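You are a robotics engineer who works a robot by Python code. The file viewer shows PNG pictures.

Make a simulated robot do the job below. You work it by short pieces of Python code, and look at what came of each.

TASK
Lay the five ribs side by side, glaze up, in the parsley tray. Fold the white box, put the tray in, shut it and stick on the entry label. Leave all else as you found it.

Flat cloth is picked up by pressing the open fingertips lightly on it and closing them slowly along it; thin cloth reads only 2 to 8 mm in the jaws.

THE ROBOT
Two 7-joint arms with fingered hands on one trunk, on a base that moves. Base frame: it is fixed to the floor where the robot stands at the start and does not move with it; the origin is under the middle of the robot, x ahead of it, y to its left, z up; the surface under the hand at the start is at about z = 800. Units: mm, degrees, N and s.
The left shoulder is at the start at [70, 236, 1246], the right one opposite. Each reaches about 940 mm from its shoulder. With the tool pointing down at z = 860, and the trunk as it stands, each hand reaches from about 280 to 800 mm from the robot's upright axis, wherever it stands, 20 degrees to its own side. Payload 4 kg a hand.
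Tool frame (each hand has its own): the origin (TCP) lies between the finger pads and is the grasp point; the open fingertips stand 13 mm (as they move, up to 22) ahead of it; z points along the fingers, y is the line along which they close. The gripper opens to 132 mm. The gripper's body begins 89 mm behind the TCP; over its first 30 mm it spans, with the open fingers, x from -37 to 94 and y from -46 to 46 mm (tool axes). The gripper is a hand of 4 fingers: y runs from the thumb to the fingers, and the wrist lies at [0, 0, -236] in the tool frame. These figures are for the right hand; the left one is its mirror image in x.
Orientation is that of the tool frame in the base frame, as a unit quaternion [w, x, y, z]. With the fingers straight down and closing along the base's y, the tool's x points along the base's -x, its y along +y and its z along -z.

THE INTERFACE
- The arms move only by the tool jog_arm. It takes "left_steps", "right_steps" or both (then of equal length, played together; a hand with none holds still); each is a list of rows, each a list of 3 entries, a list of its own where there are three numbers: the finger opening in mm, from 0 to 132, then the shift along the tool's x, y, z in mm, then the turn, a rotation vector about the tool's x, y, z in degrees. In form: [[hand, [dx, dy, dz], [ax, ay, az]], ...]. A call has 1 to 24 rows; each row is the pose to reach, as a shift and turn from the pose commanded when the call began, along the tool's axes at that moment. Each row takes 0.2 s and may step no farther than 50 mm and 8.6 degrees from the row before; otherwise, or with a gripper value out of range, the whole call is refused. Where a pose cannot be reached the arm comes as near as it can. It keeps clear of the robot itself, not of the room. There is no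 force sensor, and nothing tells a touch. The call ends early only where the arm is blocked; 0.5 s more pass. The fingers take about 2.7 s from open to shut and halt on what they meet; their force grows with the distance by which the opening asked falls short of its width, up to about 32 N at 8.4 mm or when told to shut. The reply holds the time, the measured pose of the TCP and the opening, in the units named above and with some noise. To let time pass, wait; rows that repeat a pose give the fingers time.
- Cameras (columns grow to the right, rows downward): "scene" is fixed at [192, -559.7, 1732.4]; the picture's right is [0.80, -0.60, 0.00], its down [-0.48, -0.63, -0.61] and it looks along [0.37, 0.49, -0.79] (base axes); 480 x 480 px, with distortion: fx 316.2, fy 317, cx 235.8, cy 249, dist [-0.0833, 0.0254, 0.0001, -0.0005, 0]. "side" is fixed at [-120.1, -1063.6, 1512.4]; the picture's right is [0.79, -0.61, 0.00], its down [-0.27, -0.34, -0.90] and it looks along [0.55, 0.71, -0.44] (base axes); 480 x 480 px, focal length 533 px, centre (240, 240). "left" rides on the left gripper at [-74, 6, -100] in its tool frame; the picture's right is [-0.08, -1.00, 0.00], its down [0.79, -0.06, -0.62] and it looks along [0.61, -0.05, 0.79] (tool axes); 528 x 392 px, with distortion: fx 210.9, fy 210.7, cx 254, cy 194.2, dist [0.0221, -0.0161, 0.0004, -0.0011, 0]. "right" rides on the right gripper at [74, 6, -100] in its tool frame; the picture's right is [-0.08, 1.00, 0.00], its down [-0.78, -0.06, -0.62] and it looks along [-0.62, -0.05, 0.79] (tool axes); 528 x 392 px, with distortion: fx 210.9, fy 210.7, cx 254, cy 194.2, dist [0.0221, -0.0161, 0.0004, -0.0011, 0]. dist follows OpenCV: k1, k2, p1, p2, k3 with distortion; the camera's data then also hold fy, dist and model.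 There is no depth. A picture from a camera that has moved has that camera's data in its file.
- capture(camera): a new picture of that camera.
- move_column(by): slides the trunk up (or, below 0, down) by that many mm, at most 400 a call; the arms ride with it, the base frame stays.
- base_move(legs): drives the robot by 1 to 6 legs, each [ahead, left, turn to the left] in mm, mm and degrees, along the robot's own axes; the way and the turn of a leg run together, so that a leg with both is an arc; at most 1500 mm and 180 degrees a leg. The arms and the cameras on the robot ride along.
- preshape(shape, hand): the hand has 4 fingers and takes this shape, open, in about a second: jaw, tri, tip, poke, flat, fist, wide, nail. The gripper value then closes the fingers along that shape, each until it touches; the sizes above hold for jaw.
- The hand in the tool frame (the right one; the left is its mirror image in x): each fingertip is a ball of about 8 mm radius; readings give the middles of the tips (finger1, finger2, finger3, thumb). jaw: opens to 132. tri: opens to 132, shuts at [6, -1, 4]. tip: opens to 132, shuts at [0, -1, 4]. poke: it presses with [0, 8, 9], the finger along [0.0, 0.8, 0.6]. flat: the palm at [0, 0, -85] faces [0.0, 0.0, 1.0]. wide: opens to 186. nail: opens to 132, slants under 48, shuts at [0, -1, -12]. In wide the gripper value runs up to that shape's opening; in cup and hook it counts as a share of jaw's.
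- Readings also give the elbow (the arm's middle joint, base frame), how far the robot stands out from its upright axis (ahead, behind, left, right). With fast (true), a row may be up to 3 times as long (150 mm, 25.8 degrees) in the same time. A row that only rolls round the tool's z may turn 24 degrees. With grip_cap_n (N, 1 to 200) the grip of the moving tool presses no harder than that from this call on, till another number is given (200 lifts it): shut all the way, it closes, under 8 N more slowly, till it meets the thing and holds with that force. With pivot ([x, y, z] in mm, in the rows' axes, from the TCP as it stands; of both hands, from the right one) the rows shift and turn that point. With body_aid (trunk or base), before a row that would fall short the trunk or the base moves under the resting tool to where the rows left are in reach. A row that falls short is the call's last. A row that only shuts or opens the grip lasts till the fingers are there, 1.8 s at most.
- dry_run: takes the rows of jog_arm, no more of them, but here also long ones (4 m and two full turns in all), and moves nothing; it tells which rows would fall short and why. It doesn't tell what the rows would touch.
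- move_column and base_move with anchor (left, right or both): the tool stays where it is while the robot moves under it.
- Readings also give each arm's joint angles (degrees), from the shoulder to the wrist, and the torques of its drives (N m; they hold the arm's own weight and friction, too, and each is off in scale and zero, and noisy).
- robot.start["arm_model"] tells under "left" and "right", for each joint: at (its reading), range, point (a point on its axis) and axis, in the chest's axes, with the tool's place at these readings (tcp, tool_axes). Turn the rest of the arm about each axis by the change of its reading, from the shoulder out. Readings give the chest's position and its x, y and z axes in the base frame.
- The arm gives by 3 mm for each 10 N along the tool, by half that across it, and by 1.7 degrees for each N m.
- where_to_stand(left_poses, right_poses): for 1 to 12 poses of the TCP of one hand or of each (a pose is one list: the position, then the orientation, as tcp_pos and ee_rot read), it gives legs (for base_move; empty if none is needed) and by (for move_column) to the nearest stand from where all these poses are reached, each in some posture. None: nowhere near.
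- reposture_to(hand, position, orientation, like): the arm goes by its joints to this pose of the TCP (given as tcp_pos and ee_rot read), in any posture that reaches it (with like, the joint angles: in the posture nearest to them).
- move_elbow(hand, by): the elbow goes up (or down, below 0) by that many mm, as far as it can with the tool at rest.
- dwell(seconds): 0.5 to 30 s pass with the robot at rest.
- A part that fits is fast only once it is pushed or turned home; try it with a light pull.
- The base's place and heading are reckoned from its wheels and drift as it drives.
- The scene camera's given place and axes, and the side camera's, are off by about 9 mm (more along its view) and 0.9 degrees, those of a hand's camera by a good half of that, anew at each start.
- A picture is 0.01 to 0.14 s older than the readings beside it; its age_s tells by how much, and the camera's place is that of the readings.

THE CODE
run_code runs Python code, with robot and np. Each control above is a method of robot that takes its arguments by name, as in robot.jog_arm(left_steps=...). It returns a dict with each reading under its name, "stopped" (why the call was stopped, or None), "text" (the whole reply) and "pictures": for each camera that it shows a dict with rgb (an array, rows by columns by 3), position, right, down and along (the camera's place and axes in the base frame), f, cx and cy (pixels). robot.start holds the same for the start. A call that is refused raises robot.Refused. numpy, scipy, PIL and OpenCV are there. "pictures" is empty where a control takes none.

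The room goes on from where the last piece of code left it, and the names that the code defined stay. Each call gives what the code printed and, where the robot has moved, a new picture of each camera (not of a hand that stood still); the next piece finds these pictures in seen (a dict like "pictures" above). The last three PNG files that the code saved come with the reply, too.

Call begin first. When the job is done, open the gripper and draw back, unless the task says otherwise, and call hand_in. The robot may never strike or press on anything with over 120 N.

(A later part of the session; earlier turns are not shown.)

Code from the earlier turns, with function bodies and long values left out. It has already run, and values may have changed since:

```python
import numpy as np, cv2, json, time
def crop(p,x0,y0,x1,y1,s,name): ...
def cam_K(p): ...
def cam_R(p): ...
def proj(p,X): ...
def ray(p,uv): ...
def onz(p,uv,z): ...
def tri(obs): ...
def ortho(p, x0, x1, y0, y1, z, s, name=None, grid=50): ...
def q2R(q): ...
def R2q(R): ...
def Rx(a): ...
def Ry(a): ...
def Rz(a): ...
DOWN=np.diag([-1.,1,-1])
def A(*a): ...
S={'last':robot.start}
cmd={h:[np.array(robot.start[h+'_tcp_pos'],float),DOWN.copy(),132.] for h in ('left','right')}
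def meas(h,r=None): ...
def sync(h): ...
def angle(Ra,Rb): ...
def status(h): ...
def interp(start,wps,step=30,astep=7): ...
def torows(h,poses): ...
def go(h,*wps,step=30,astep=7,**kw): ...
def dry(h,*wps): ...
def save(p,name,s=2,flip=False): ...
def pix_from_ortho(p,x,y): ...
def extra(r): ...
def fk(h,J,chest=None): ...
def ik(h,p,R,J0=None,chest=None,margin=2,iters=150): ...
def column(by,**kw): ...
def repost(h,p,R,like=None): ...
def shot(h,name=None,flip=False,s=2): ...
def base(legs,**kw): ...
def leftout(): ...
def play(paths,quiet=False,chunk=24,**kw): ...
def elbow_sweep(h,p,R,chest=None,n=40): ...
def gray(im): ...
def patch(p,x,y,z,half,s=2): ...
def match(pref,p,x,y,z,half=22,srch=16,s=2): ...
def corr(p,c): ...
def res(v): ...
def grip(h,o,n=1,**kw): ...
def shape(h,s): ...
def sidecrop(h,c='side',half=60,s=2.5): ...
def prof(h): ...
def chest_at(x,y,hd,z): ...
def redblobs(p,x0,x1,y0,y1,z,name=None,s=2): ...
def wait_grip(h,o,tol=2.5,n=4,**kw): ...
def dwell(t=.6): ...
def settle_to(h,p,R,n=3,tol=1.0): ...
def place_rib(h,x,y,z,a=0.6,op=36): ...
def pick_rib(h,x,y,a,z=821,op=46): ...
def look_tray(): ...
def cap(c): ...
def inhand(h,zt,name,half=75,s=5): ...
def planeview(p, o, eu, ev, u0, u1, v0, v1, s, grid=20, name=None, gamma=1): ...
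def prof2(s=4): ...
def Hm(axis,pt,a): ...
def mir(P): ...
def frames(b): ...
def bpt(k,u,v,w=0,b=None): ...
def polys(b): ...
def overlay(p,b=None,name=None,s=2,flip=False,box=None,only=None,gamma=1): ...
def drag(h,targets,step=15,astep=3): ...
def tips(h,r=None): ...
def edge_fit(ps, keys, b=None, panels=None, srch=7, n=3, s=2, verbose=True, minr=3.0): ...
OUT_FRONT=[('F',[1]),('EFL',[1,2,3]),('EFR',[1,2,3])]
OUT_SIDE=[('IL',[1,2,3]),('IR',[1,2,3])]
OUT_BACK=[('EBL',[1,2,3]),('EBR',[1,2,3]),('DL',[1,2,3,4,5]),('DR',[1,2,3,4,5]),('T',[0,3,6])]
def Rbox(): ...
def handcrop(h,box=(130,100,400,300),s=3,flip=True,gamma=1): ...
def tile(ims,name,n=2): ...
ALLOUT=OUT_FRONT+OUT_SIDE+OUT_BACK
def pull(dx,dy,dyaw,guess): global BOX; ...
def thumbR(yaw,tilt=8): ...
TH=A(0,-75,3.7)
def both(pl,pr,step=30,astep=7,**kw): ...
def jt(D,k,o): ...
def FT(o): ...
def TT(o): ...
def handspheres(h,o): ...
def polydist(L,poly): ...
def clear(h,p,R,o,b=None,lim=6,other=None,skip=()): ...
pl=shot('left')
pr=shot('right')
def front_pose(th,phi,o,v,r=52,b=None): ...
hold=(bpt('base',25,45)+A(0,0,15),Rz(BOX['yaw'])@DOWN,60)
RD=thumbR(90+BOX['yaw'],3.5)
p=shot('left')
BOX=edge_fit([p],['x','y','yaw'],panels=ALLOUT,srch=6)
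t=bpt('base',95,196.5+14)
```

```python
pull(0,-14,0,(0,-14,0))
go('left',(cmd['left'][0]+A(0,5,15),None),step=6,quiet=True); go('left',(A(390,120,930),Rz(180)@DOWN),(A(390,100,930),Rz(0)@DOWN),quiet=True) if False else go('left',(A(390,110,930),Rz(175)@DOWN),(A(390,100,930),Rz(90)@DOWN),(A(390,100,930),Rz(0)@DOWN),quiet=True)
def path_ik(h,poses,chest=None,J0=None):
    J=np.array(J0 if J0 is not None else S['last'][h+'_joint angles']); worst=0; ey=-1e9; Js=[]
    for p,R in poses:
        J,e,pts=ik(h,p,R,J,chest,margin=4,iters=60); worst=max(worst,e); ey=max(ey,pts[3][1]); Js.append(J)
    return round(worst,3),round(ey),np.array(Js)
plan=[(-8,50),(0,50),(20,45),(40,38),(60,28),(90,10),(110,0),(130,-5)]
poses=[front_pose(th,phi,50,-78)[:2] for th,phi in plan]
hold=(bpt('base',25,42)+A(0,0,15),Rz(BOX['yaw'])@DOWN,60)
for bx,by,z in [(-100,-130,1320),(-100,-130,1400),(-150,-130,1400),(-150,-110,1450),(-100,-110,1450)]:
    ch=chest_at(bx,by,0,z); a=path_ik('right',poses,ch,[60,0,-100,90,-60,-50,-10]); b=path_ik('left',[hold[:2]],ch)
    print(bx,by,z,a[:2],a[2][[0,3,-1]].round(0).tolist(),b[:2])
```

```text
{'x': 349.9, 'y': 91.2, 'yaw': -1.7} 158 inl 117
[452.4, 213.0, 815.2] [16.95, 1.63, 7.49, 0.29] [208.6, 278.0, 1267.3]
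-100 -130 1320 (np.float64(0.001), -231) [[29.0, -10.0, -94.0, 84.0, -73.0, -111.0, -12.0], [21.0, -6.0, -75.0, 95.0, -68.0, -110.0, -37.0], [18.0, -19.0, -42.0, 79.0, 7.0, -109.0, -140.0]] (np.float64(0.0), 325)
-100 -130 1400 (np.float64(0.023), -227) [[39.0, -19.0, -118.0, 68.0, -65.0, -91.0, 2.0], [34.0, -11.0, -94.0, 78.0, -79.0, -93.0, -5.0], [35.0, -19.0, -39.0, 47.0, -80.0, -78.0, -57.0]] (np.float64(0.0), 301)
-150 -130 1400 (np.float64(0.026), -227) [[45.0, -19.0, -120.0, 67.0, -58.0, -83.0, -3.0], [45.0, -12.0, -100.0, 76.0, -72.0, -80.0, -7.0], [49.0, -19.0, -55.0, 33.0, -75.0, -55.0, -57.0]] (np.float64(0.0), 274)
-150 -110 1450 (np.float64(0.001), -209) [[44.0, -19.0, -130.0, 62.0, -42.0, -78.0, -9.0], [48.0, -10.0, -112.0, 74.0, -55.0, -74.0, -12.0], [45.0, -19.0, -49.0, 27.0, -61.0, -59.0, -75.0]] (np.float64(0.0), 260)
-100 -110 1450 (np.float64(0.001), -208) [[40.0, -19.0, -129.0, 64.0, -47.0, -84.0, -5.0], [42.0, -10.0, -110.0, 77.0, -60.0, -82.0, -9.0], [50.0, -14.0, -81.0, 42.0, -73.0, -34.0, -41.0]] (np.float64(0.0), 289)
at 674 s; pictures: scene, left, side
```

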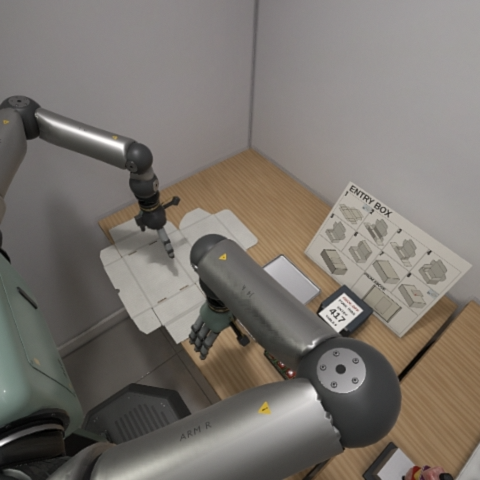

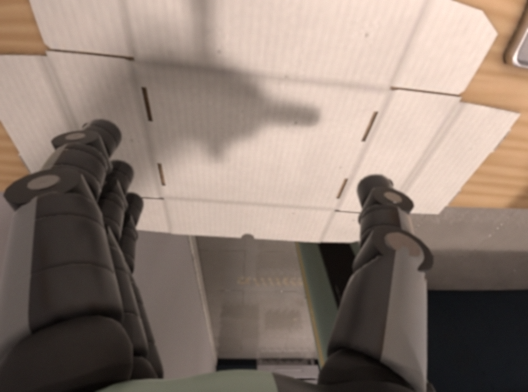

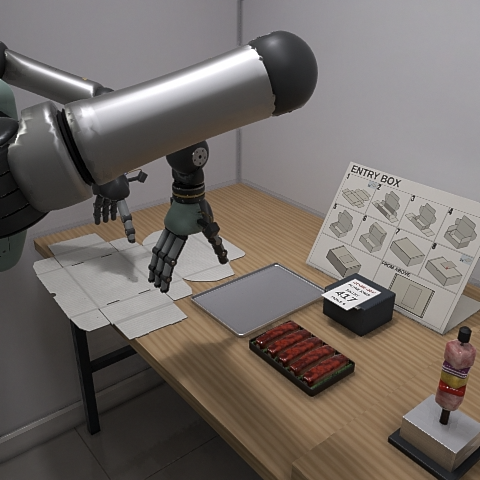

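```python
column(112,anchor='both'); print(S['last']['left_elbow'])
base([[-42,65,0]],anchor='both'); print(S['last']['left_elbow'])
base([[0,60,0]],anchor='both'); print(S['last']['left_elbow'])
dwell(); pl=shot('left'); BOX=edge_fit([pl],['x','y','yaw'],panels=ALLOUT,srch=6); status('left'); status('right')
```

```text
[] None [-63.2, -231.8, 1421.8] [-904.0, 36.0]
[222.5, 271.5, 1397.9]
[] None [-111.6, -165.8, 0.1] [602.0, 288.0, 535.0, 443.0]
[228.8, 283.7, 1393.7]
[] None [-109.8, -106.4, 0.3] [602.0, 288.0, 497.0, 497.0]
[251.5, 308.4, 1384.9]
{'x': 346.9, 'y': 93.0, 'yaw': -1.2} 81 inl 61
left t 681.6 pos [389.4 103.6 930.1] err [-0.1  0.5 -0.2] rot err [-0.1 -0.   0. ] open 131.3 J [85.1, 35.7, -116.7, 95.6, -60.8, -6.9, -120.8] elbow [251.5, 308.4, 1384.9]
right t 681.6 pos [ 360.6 -297.1  999.2] err [0.  0.6 0.1] rot err [0. 0. 0.] open 132.2 J [99.2, 35.6, -124.1, 109.8, -60.3, -2.6, -18.6] elbow [258.4, -522.8, 1454.7]
at 682 s; pictures: scene, side
```

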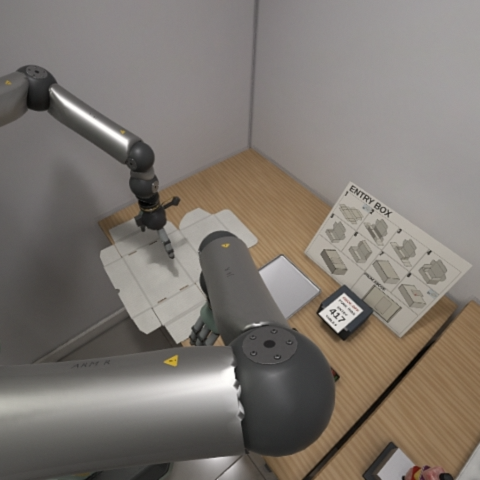

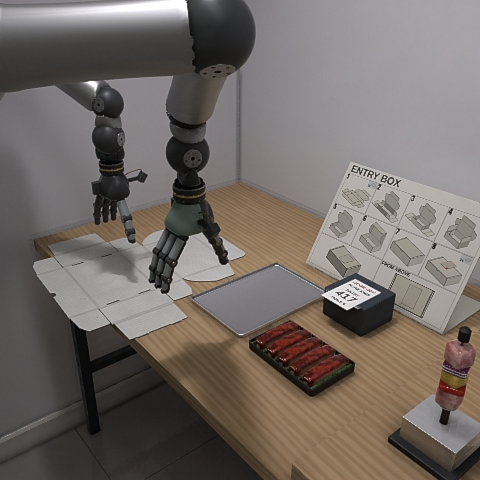

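```python
def press(h,P,R,o,depth=7,ztouch=816.5):
    P=np.array(P,float); P[2]=850; go(h,(P,R,o),quiet=True); wait_grip(h,o); dwell(); t0=S['last'][h+'_joint torques'][0]
    P[2]=ztouch+4; go(h,(P,R),step=12,quiet=True); P[2]=ztouch-depth; go(h,(P,R),step=4,quiet=True); r=dwell()
    print('press',h,meas(h)[0].round(1),'dJ1',round(r[h+'_joint torques'][0]-t0,1),'elbow',r[h+'_elbow'])
press('left',bpt('base',20,42),Rbox()@DOWN,60)
p,R,bb=front_pose(-8,50,50,-78,r=58); p0=p+A(-38,0,0)
print(clear('right',p0,R,50),clear('right',p,R,50))
dry('right',(A(260,-100,930),Rz(BOX['yaw'])@Ry(-30)@Rz(90)@DOWN),(p0+A(0,0,40),R),(p0,R))
```

```text
press left [367.6 135.9 817.8] dJ1 -5.6 elbow [239.3, 303.0, 1319.0]
{} {}
right hand would fall short: row 2, 3 (row 2: the arm would meet the robot's body; short by 117.0 mm and 15.0 degrees; another posture of the arm reaches the last pose; with body_aid the robot looks for a place from which the rows are in reach)
right fingertips at the last pose, as now bent (base frame): [[145.0, -3.0, 751.0], [146.0, 20.0, 751.0], [146.0, 43.0, 751.0], [240.0, 18.0, 867.0]]
at 687 s; pictures: scene, left, side
```

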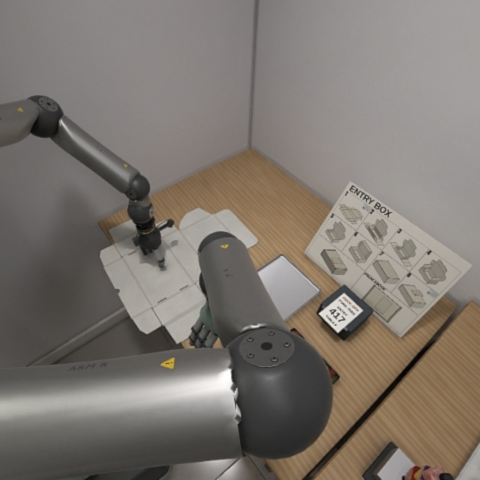

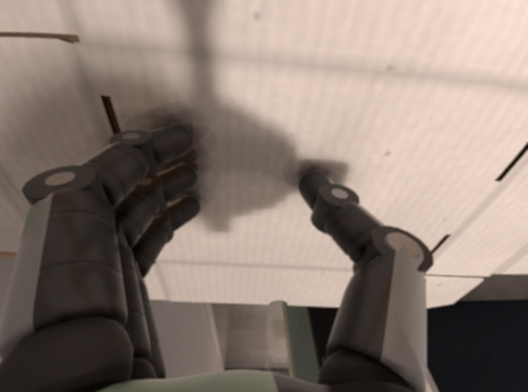

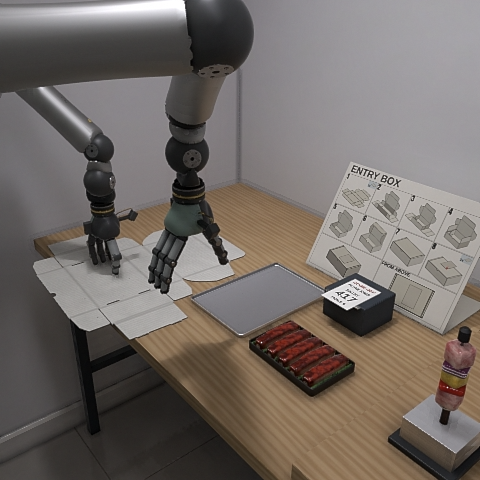

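```python
def front_pose(th,phi,o,v,r=52,b=None,roll=0):
    bb=dict(b or BOX); bb['F']=th
    c=bpt('F',-79.5-r,v,-2-8,bb)
    R=Rz(bb['yaw'])@Rx(roll)@Ry(-phi)@Rz(90)@DOWN
    return c-R@FT(o),R,bb
def dryp(h,poses):
    r=robot.dry_run(**{h+'_steps':torows(h,[(p,R,cmd[h][2]) for p,R in poses])}); print(r['text'].split('\n')[0][:400])
plan=[(-5,30),(0,30),(20,30),(40,25),(60,20),(90,5),(110,-5),(130,-10)]
poses=[]
for th,phi in plan:
    p,R,bb=front_pose(th,phi,40,-78,r=58); poses.append((p,R)); print(th,p.round(0),clear('right',p,R,40,bb,other=cmd['left']))
p0=poses[0][0]+A(-32,0,0); R0=poses[0][1]
dryp('right',[(A(260,-100,930),Rz(BOX['yaw'])@Ry(-15)@Rz(90)@DOWN),(p0+A(0,0,50),R0),(p0,R0)]+poses)
```

```text
-5 [231.  17. 805.] {'F': ('f1dist', -5.9)}
0 [229.  17. 810.] {'F': ('f1dist', -4.8)}
20 [230.  17. 830.] {'F': ('f1dist', -0.2)}
40 [238.  17. 847.] {'F': ('f3tip', -0.0)}
60 [253.  17. 861.] {'F': ('f2tip', -0.0)}
90 [283.  16. 867.] {'F': ('f1tip', -0.0)}
110 [304.  16. 862.] {'F': ('f1tip', 0.0)}
130 [324.  15. 852.] {'F': ('f3tip', 0.0)}
right hand would fall short: row 2, 3 (row 2: the arm would meet the robot's body; short by 29.0 mm and 3.0 degrees; another posture of the arm reaches the last pose; with body_aid the robot looks for a place from which the rows are in reach)
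at 687 s; pictures: scene, side
```

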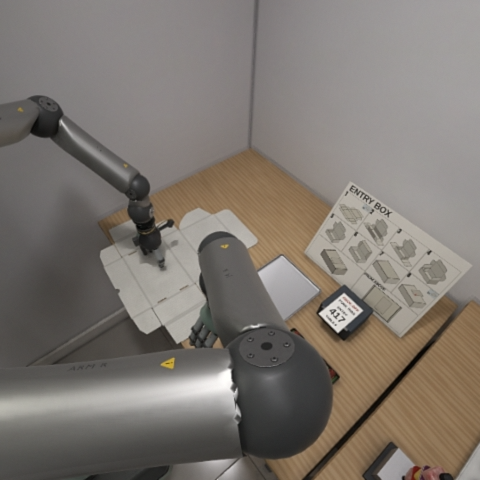

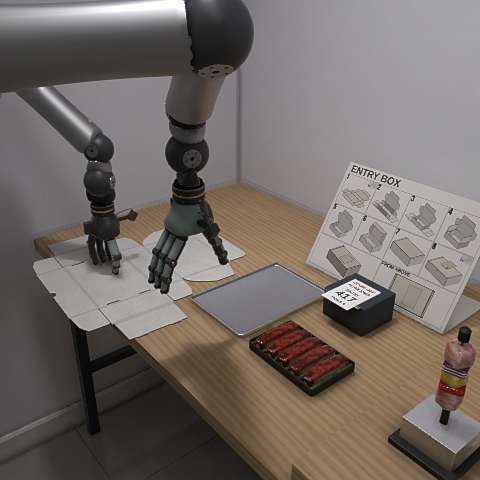

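```python
go('left',(cmd['left'][0]+A(0,0,40),None),step=10,quiet=True)
base([[-55,0,0]],anchor='both'); dwell()
pl=shot('left'); overlay(pl,name='a.png')
go('right',(A(300,-120,950),Rz(BOX['yaw'])@Ry(-10)@Rz(90)@DOWN,132),quiet=True); dwell(); pr=shot('right')
BOX=edge_fit([pl,pr],['x','y','yaw'],panels=ALLOUT,srch=6)
press('left',bpt('base',20,42),Rbox()@DOWN,60)
poses=[front_pose(th,phi,40,-78,r=58)[:2] for th,phi in plan]
p0=poses[0][0]+A(-32,0,-5); R0=poses[0][1]
dryp('right',[(p0+A(0,0,50),R0),(p0,R0)]+poses)
```

```text
[] None [-170.0, -108.3, 0.3] [634.0, 288.0, 479.0, 478.0]
{'x': 344.3, 'y': 92.9, 'yaw': -1.2} 207 inl 122
press left [366.6 134.1 816.8] dJ1 -6.9 elbow [205.6, 267.7, 1313.9]
right hand would fall short: row 10 (row 10: the arm would meet the robot's body; short by 16.0 mm and 4.0 degrees; the last pose is in reach with the trunk moved by -50.0 mm; with body_aid the robot looks for a place from which the rows are in reach)
at 698 s; pictures: scene, right, side, a.png
```

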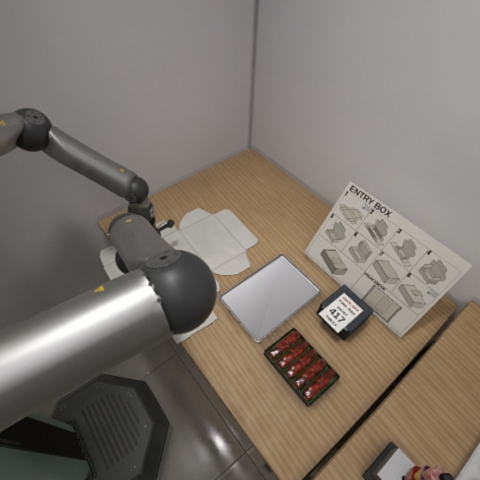

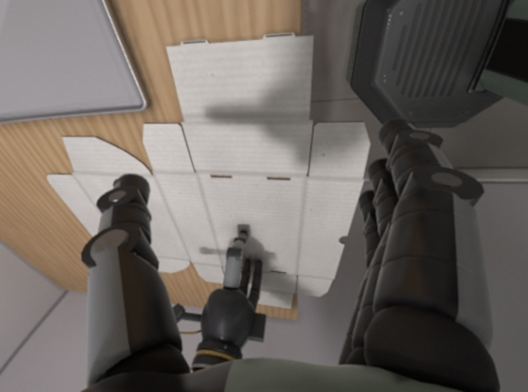

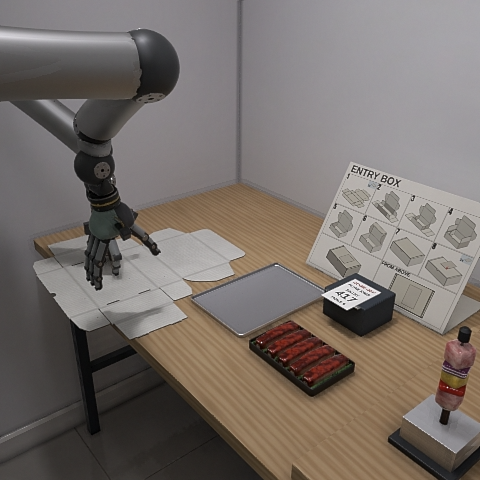

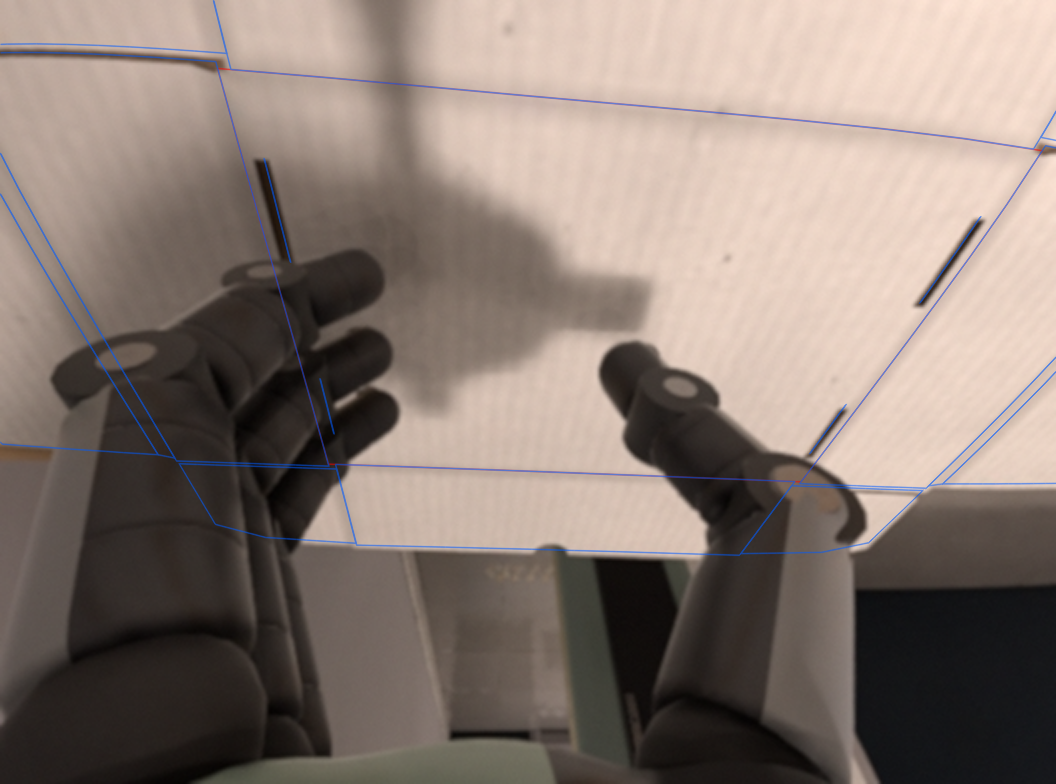

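```python
go('right',(p0+A(0,0,70),R0,40),quiet=True); wait_grip('right',40)
go('right',(p0,R0),step=15,quiet=True); dwell()
go('right',(poses[0][0]+A(0,0,-5),R0),step=8); dwell(); ims=[handcrop('right',(0,0,528,392),1.4)]
def phi_of(th): return np.interp(th,[0,20,40,60,90,110,130],[30,30,25,20,5,0,0])
def arc(h,fn,ths,step=8): return go(h,*[fn(t) for t in ths],step=step,astep=4,quiet=True)
fF=lambda th: front_pose(th,phi_of(th),40,-85 if th<0 else -85,r=58,roll=np.interp(th,[60,120],[0,8]))[:2]
arc('right',fF,range(0,31,5)); r=dwell(); ims.append(handcrop('right',(0,0,528,392),1.4)); print(r['right_fingertips'],r['right_joint torques'],r['left_joint torques'])
arc('right',fF,range(35,61,5)); r=dwell(); ims.append(handcrop('right',(0,0,528,392),1.4)); print(r['right_fingertips'],r['right_joint torques'],r['left_joint torques'])
b=dict(BOX,F=60); pl=shot('left'); ims.append(overlay(pl,b,s=1.4))
tile([i[:548,:739] for i in ims],'a.png')
```

```text
right t 704.5 pos [227.9  19.6 799.1] err [-0.   2.2 -0.6] rot err [-0.  -0.2 -0. ] open 39.0 J [51.7, -12.6, -116.5, 69.1, -55.0, -58.9, -9.5] elbow [154.2, -241.4, 1207.5]
[[22.7, 27.8, 5.8], [0.6, 28.7, 4.4], [-22.7, 28.3, 5.2], [-0.1, -29.8, 3.9]] [17.03, -8.01, 8.68, 5.68, 0.46, -1.24, 0.05] [13.62, 0.18, 3.44, -0.58, 0.94, -0.12, -0.17]
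[[22.7, 27.8, 5.8], [0.6, 28.7, 4.4], [-22.7, 28.3, 5.2], [-0.1, -29.8, 3.9]] [17.97, -6.58, 8.93, 4.4, 0.71, -1.26, 0.16] [13.45, 0.51, 2.72, -0.01, 0.46, -0.12, -0.27]
at 710 s; pictures: scene, right, side, a.png
```

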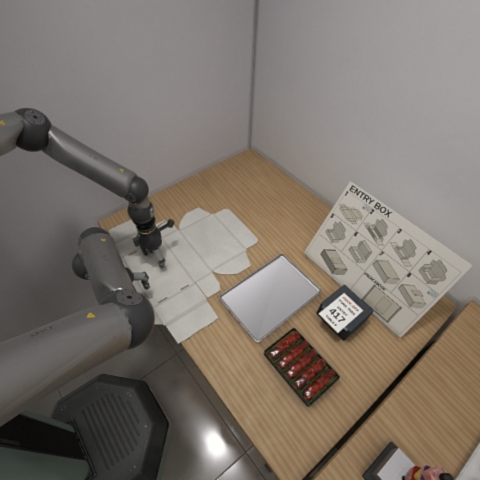

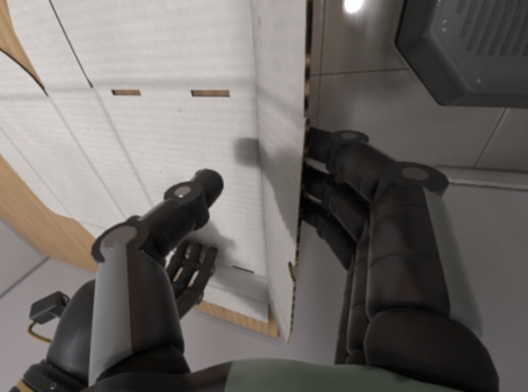

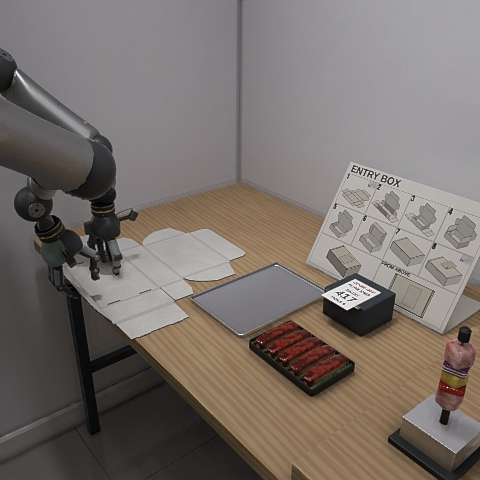

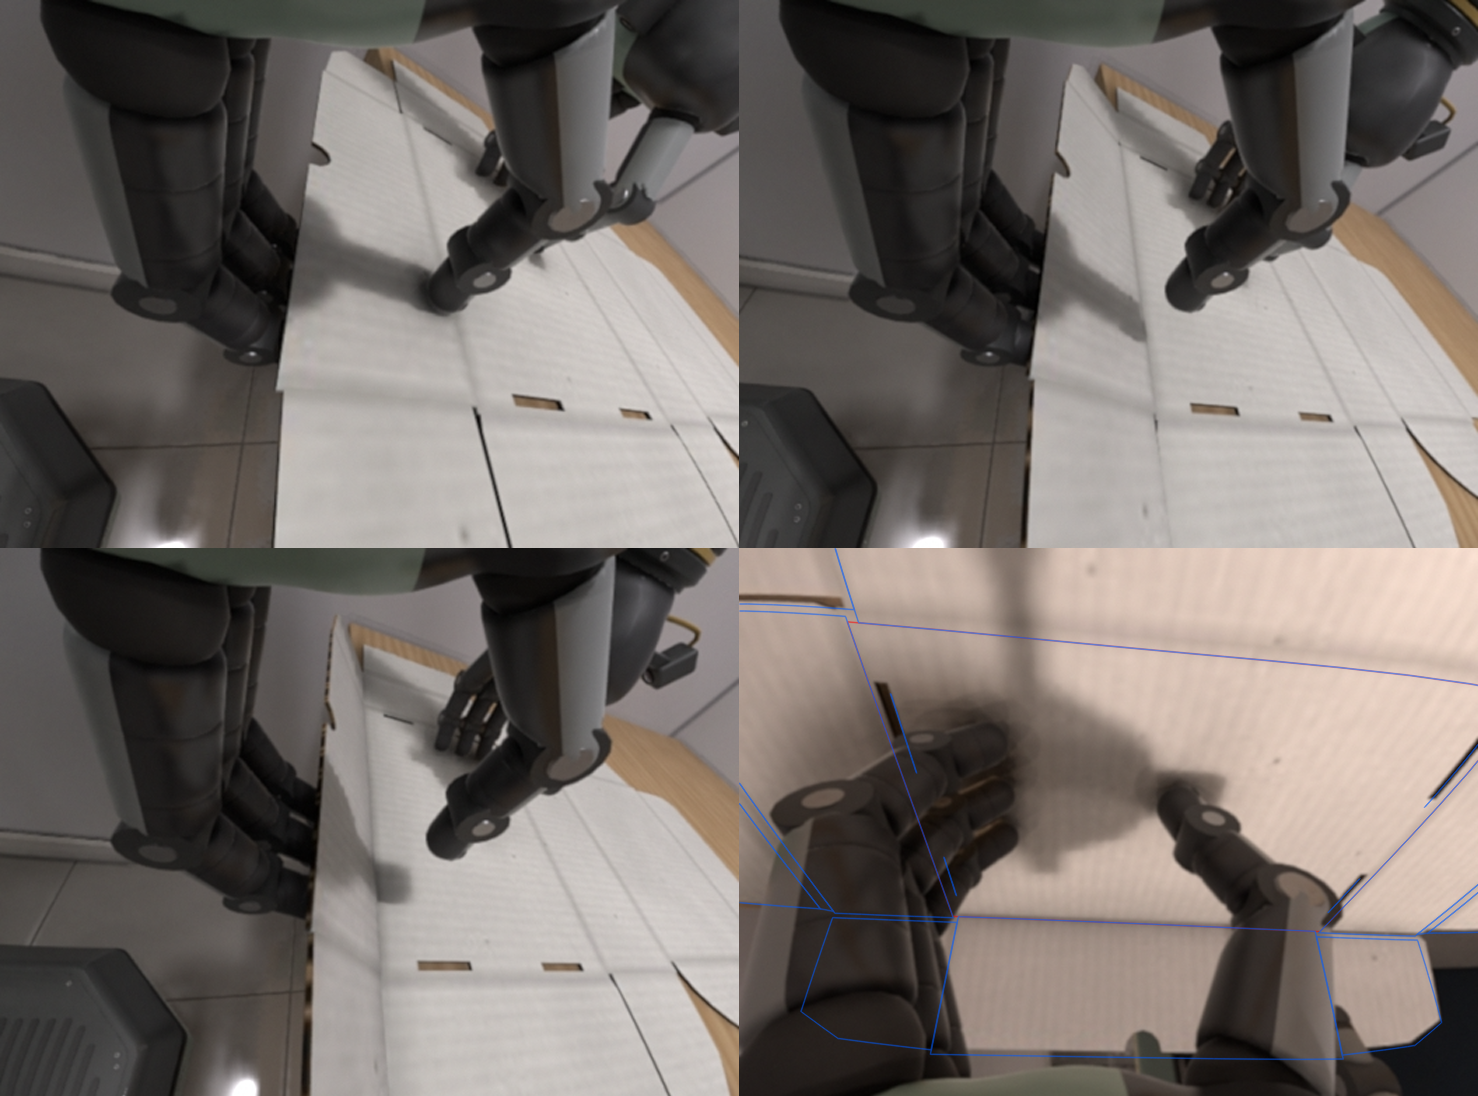

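```python
arc('right',fF,range(65,91,5)); r=dwell(); pl=shot('left'); pr=shot('right')
b=edge_fit([pl],['F'],dict(BOX,F=90),panels=OUT_FRONT,srch=6); ims=[overlay(pl,b,s=1.4),overlay(pr,b,s=1.4,flip=True)]
arc('right',fF,range(85,39,-5)); r=dwell(1.5); pl=shot('left'); pr=shot('right')
ims+=[overlay(pl,dict(BOX,F=60),s=1.4),overlay(pr,dict(BOX,F=60),s=1.4,flip=True)]
tile([i[:548,:739] for i in ims],'a.png')
```

```text
{'F': 71.6} 11 inl 8
at 716 s; pictures: scene, right, side, a.png
```

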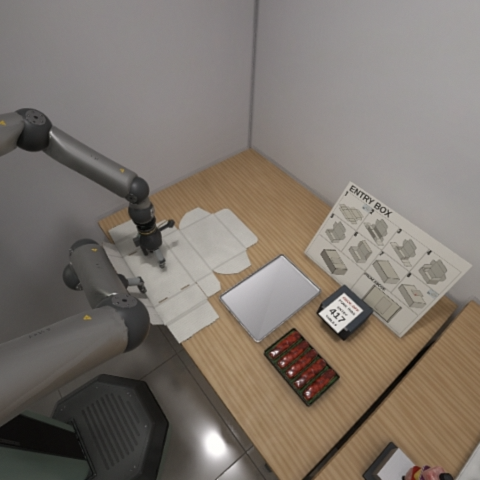

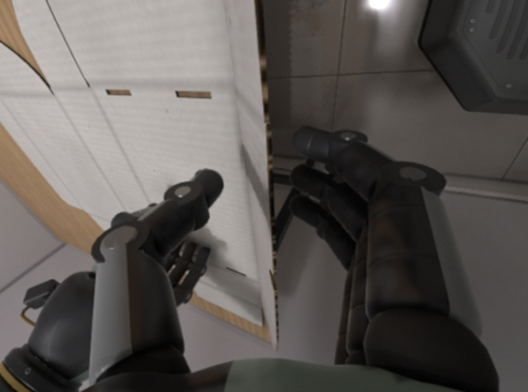

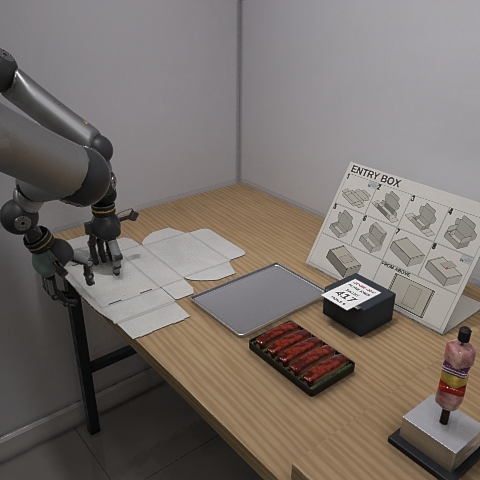

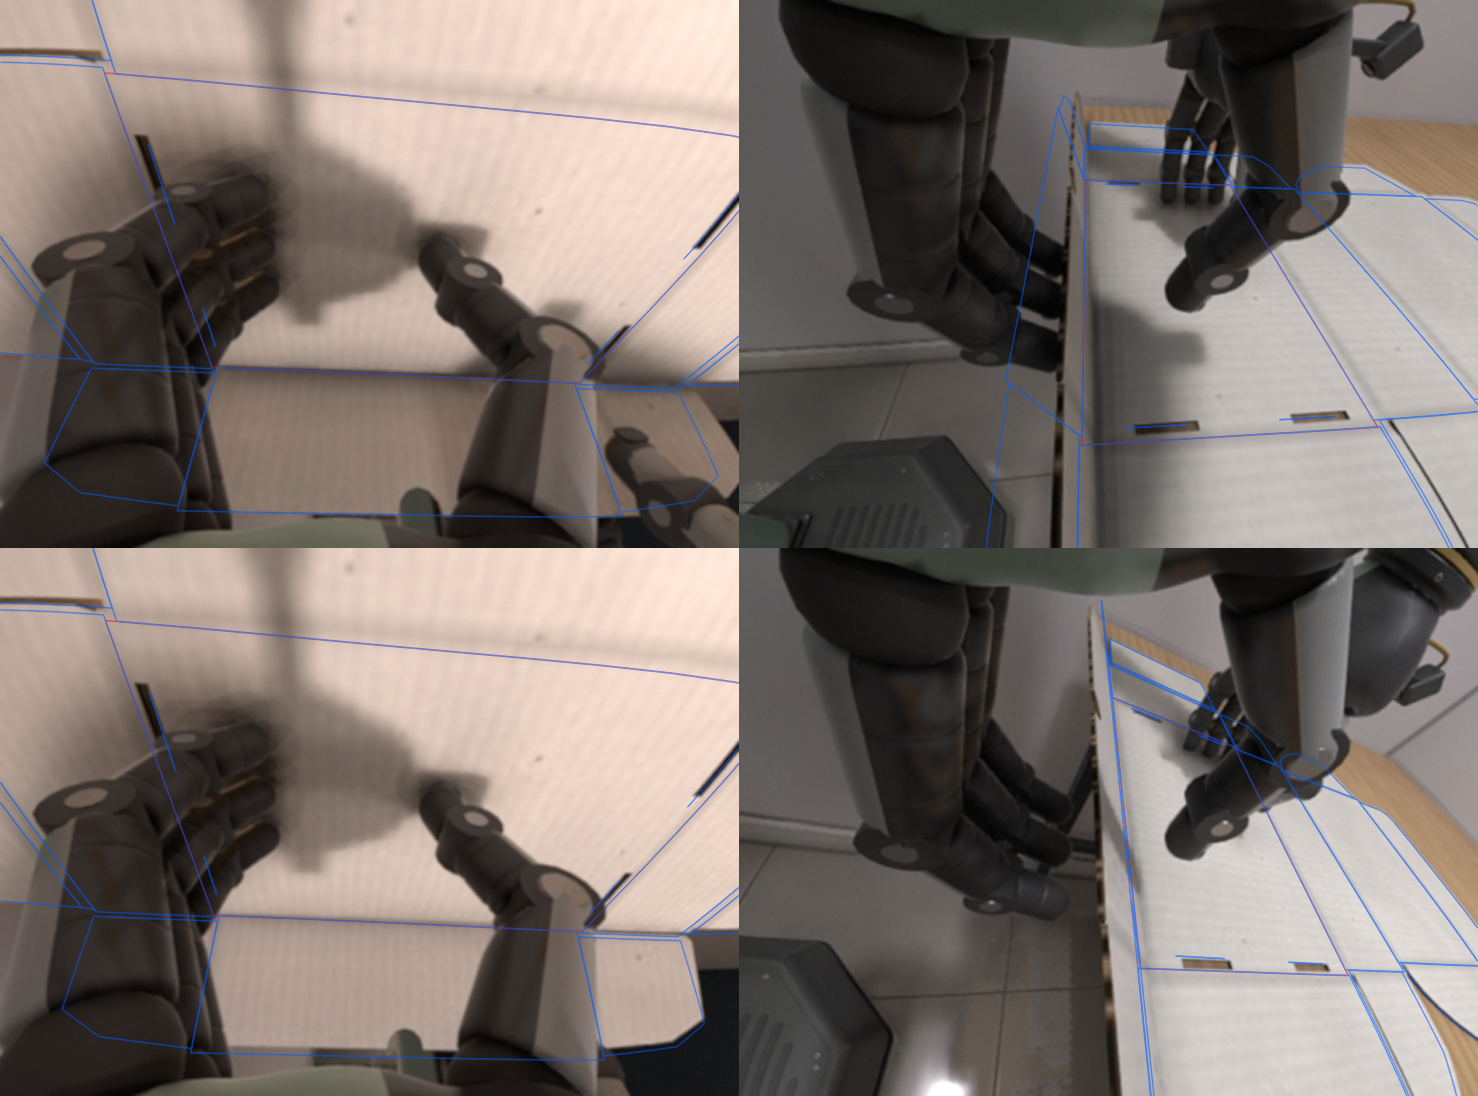

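```python
BOX['x']+=2.5
fF=lambda th: front_pose(th,phi_of(th),40,-85,r=58,roll=np.interp(th,[60,120],[0,8]))[:2]
dryp('right',[fF(t) for t in (60,90,110,120,130)])
arc('right',fF,range(45,126,5)); r=dwell(1); pl=shot('left'); pr=shot('right'); status('right'); print(r['right_fingertips'])
ims=[overlay(pr,dict(BOX,F=122),s=1.4,flip=True)]
arc('right',fF,range(120,69,-5)); r=dwell(1.5); pl=shot('left'); pr=shot('right')
ims+=[overlay(pr,dict(BOX,F=90),s=1.4,flip=True)]
tile([i[:548,:739] for i in ims],'a.png')
```

```text
every row is in reach
right t 721.2 pos [316.9  10.4 860. ] err [-1.4  2.6  0.4] rot err [ 0.   0.2 -0. ] open 39.8 J [60.0, -5.2, -91.7, 55.4, -65.6, -20.5, -34.1] elbow [201.5, -276.5, 1257.0]
[[23.0, 29.8, 4.7], [0.6, 28.7, 4.4], [-23.3, 28.1, 5.1], [-0.1, -29.8, 3.9]]
at 725 s; pictures: scene, right, side, a.png
```

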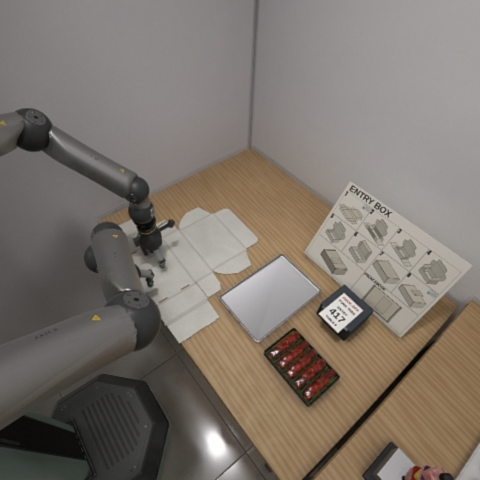

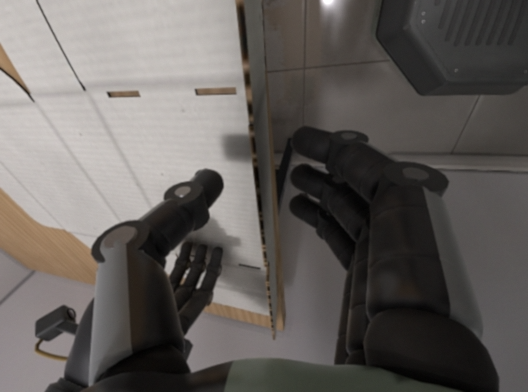

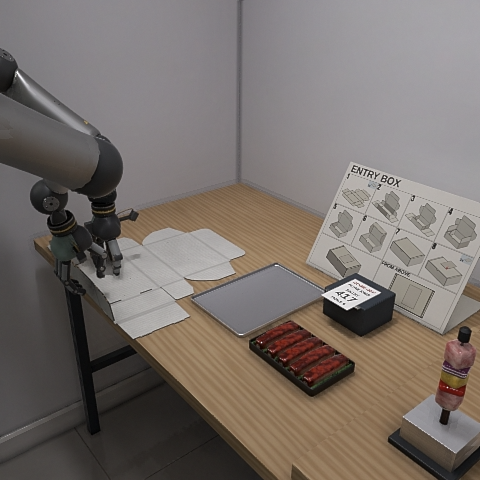

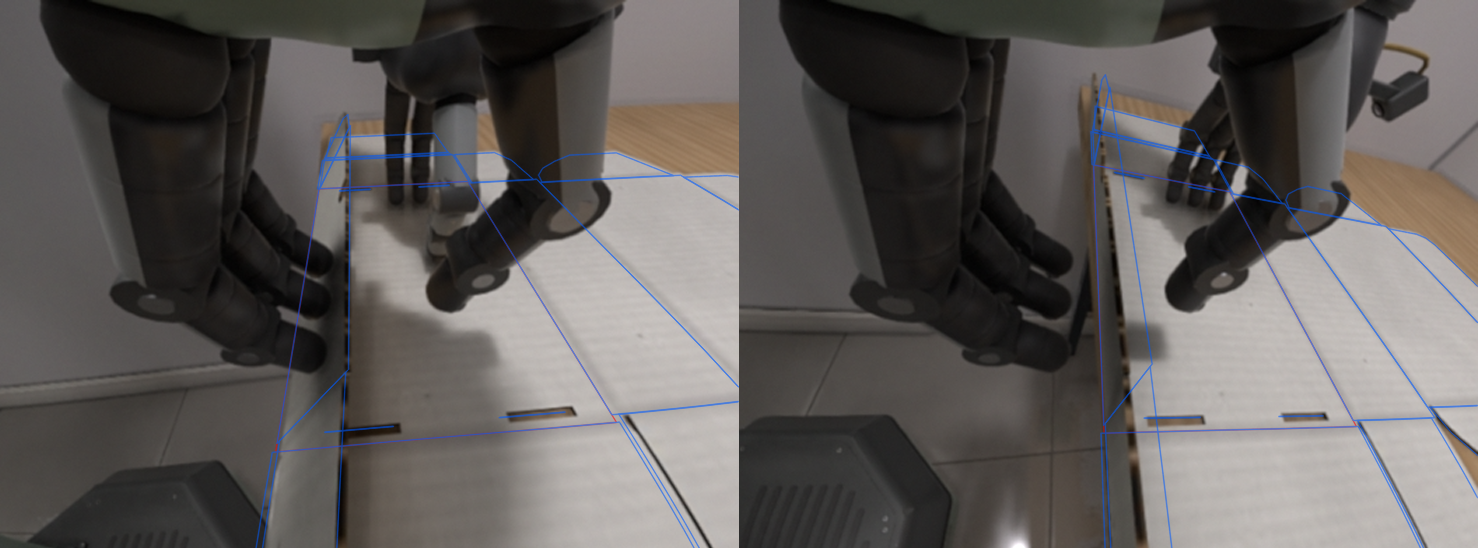

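```python
BOX['x']+=1.5
arc('right',fF,list(range(75,136,5))+[139]); r=dwell(1.5); pr=shot('right'); status('right'); print(r['right_fingertips'])
ims=[overlay(pr,dict(BOX,F=136),s=1.4,flip=True)]
arc('right',fF,range(130,74,-5)); r=dwell(1.5); pr=shot('right')
ims+=[overlay(pr,dict(BOX,F=90),s=1.4,flip=True)]
dwell(10); pr=shot('right'); ims+=[overlay(pr,dict(BOX,F=90),s=1.4,flip=True)]
tile([i[:548,:739] for i in ims],'a.png')
```

```text
right t 730.2 pos [329.2   9.2 852. ] err [-2.8  1.7 -0. ] rot err [-0.2  0.4  0. ] open 39.7 J [60.2, -7.6, -92.3, 48.8, -64.3, -18.1, -37.8] elbow [195.6, -266.3, 1258.5]
[[22.6, 28.7, 4.7], [0.7, 27.0, 5.5], [-23.3, 28.1, 5.1], [-0.4, -29.2, 4.4]]
at 745 s; pictures: scene, right, side, a.png
```

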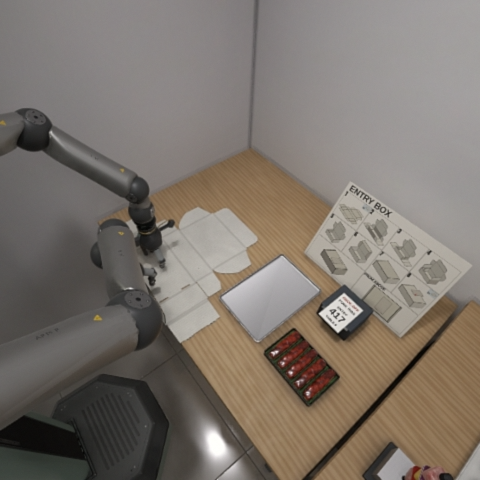

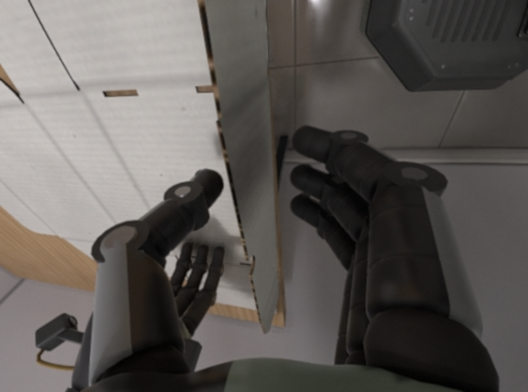

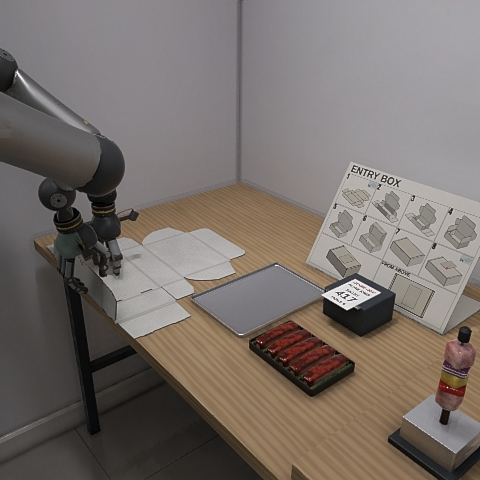

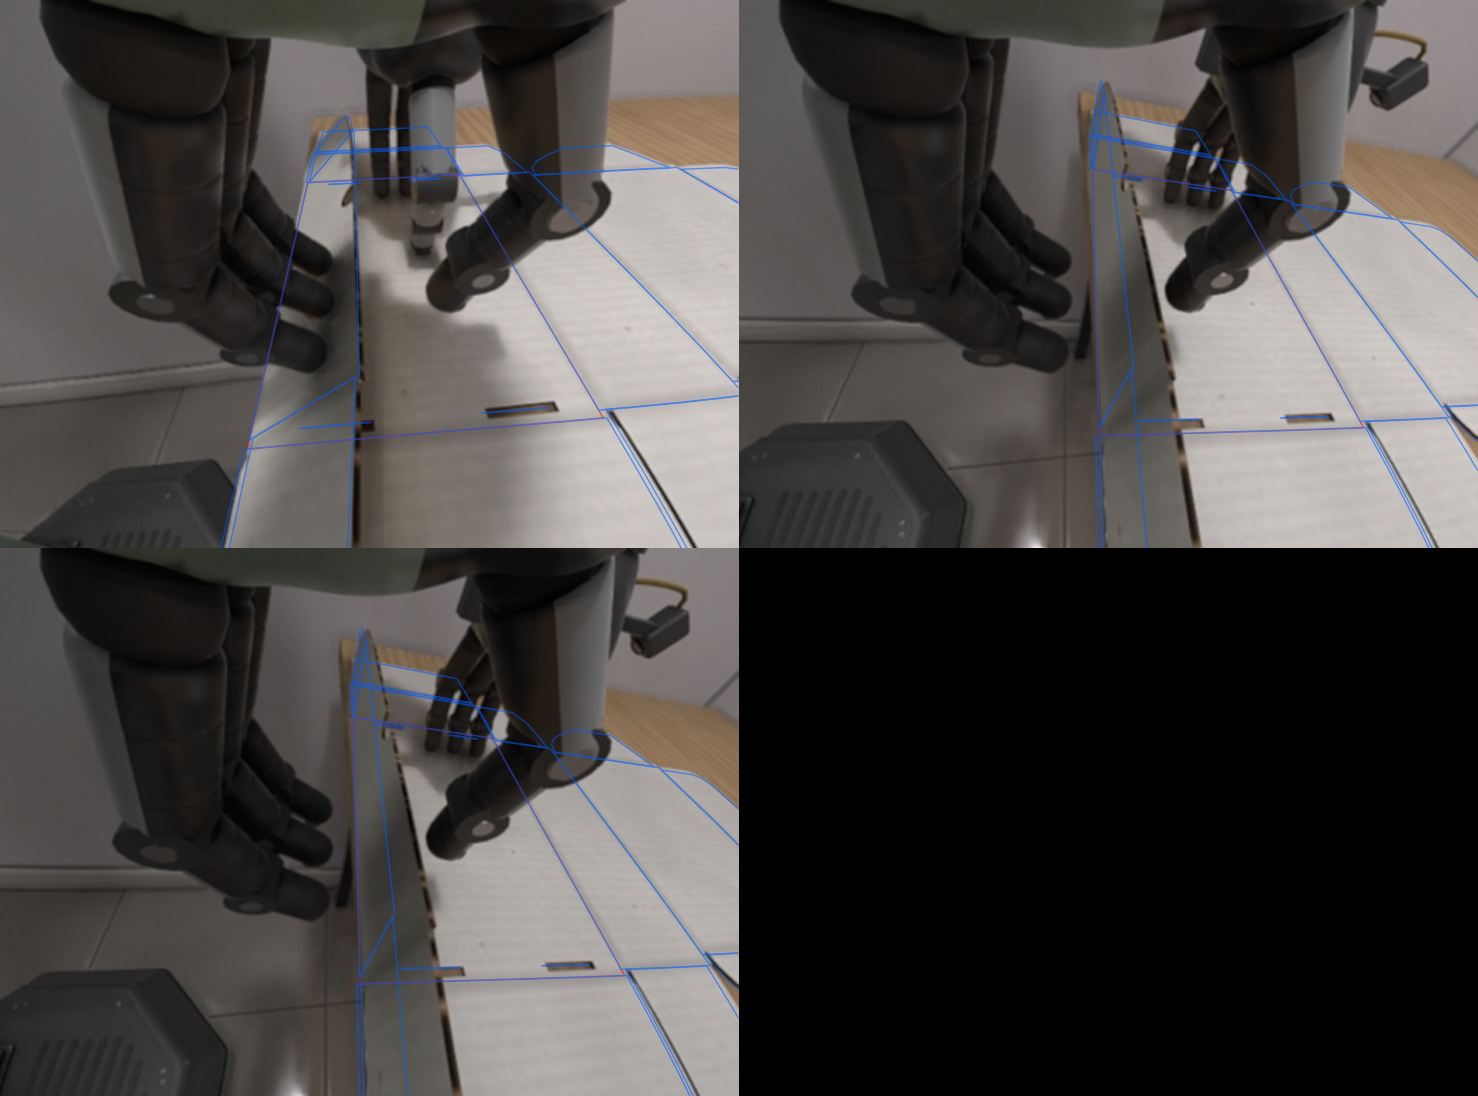

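```python
BOX['F']=102
p,R,_=front_pose(85,10,40,-85,r=58)
go('right',(p,R),(p+A(0,0,60),R),step=10,quiet=True)
go('right',(A(330,-200,980),Rz(90)@DOWN,60),quiet=True)
go('left',(cmd['left'][0]+A(0,0,30),None),step=10,quiet=True); go('left',(A(370,120,950),None,132),quiet=True); dwell(1)
pl=shot('left'); pr=shot('right')
BOX=edge_fit([pl,pr],['x','y','yaw'],panels=OUT_SIDE+OUT_BACK,srch=6)
BOX=edge_fit([pl,pr],['F'],panels=OUT_FRONT,srch=6)
tile([overlay(pl,s=1.4),overlay(pr,s=1.4,flip=True)],'a.png')
```

```text
{'x': 348.7, 'y': 92.2, 'yaw': -0.0} 161 inl 95
{'F': 99.4} 75 inl 33
at 752 s; pictures: scene, right, left, side, a.png
```

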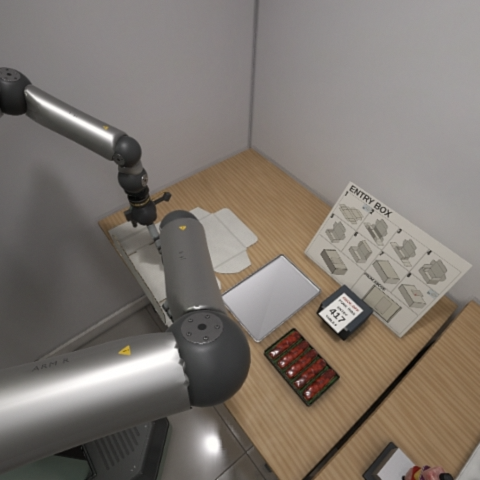

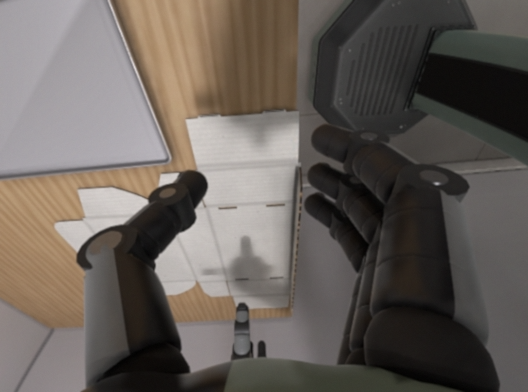

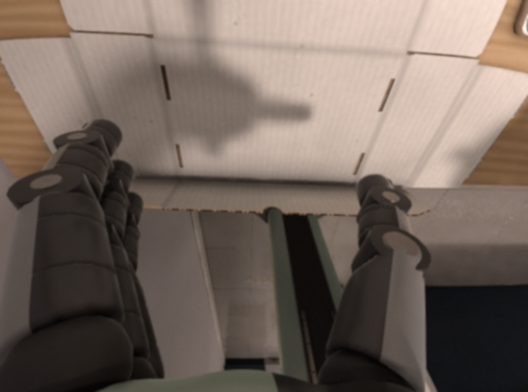

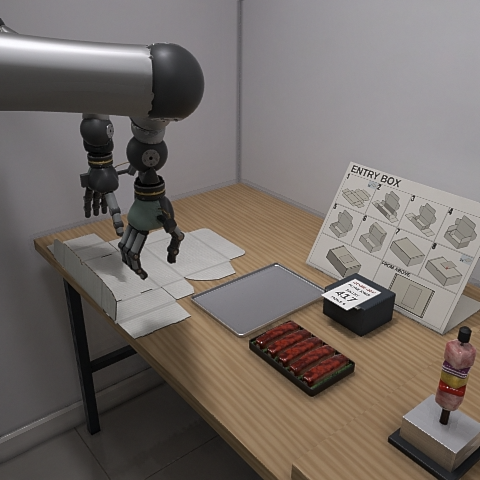

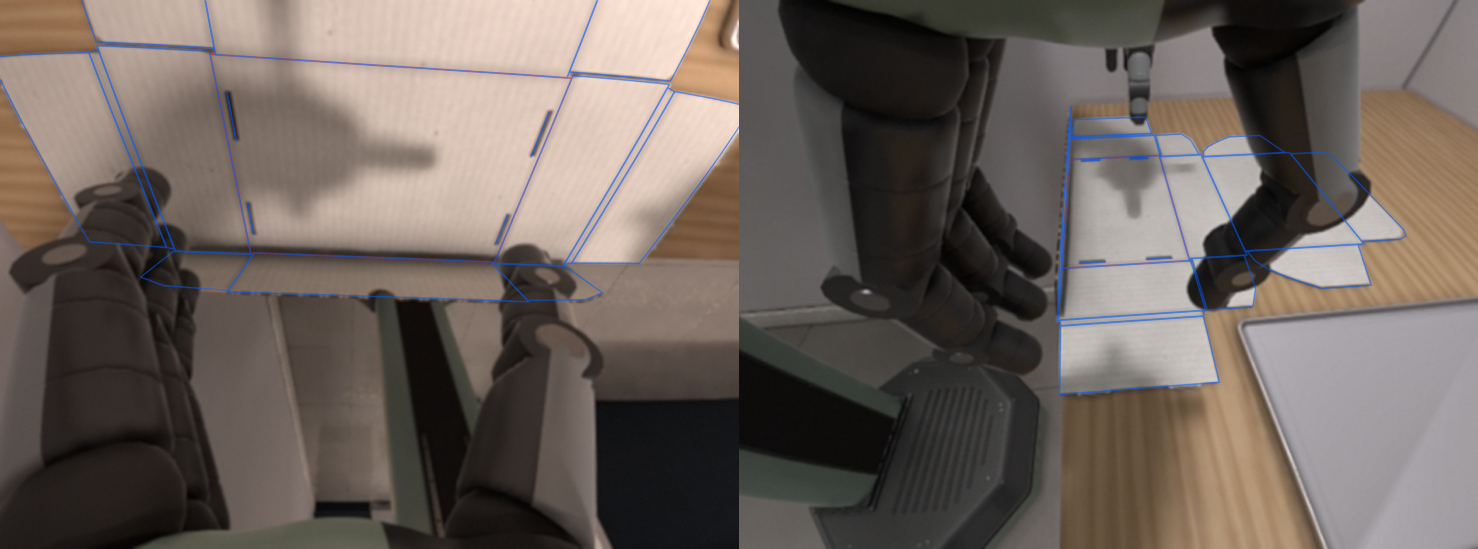

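```python
go('left',(A(370,100,950),Rz(90)@DOWN,132),quiet=True)
base([[60,-70,0]],anchor='both'); print(S['last']['left_elbow'])
base([[45,0,0]],anchor='both'); print(S['last']['left_elbow'])
column(-60,anchor='both'); print(S['last']['left_elbow'])
go('right',(A(450,-230,960),Rz(90)@DOWN,132),quiet=True)
dwell(); pl=shot('left'); pr=shot('right')
BOX=edge_fit([pl,pr],['x','y','yaw'],panels=OUT_SIDE+OUT_BACK,srch=6)
RP=Rbox()@Ry(BOX['F']-90-5)@Rz(90)@DOWN
g=bpt('F',-79.5-45,0,-1); print(g, clear('left',g-RP@A(0,0,5),RP,30))
go('left',(g+A(0,0,70),RP,36))
```

```text
[] None [-106.7, -179.0, 0.1] [567.0, 288.0, 558.0, 355.0]
[203.0, 306.2, 1363.3]
[] None [-61.6, -178.7, 0.2] [520.0, 288.0, 575.0, 356.0]
[226.2, 324.9, 1362.9]
[] None [-56.7, -176.9, 1370.2] [-847.0, 93.0]
[225.1, 331.0, 1332.2]
{'x': 351.4, 'y': 92.5, 'yaw': -0.0} 182 inl 82
[278.30249823  92.49831202 846.1541533 ] {}
left t 768.7 pos [278.1  92.8 915.7] err [-0.2  0.3 -0.5] rot err [ 0.2 -0.2  0.1] open 37.2 J [81.4, 58.7, -109.5, 127.2, -72.7, -15.9, -23.5] elbow [209.6, 340.6, 1326.5]
at 769 s; pictures: scene, right, left, side
```

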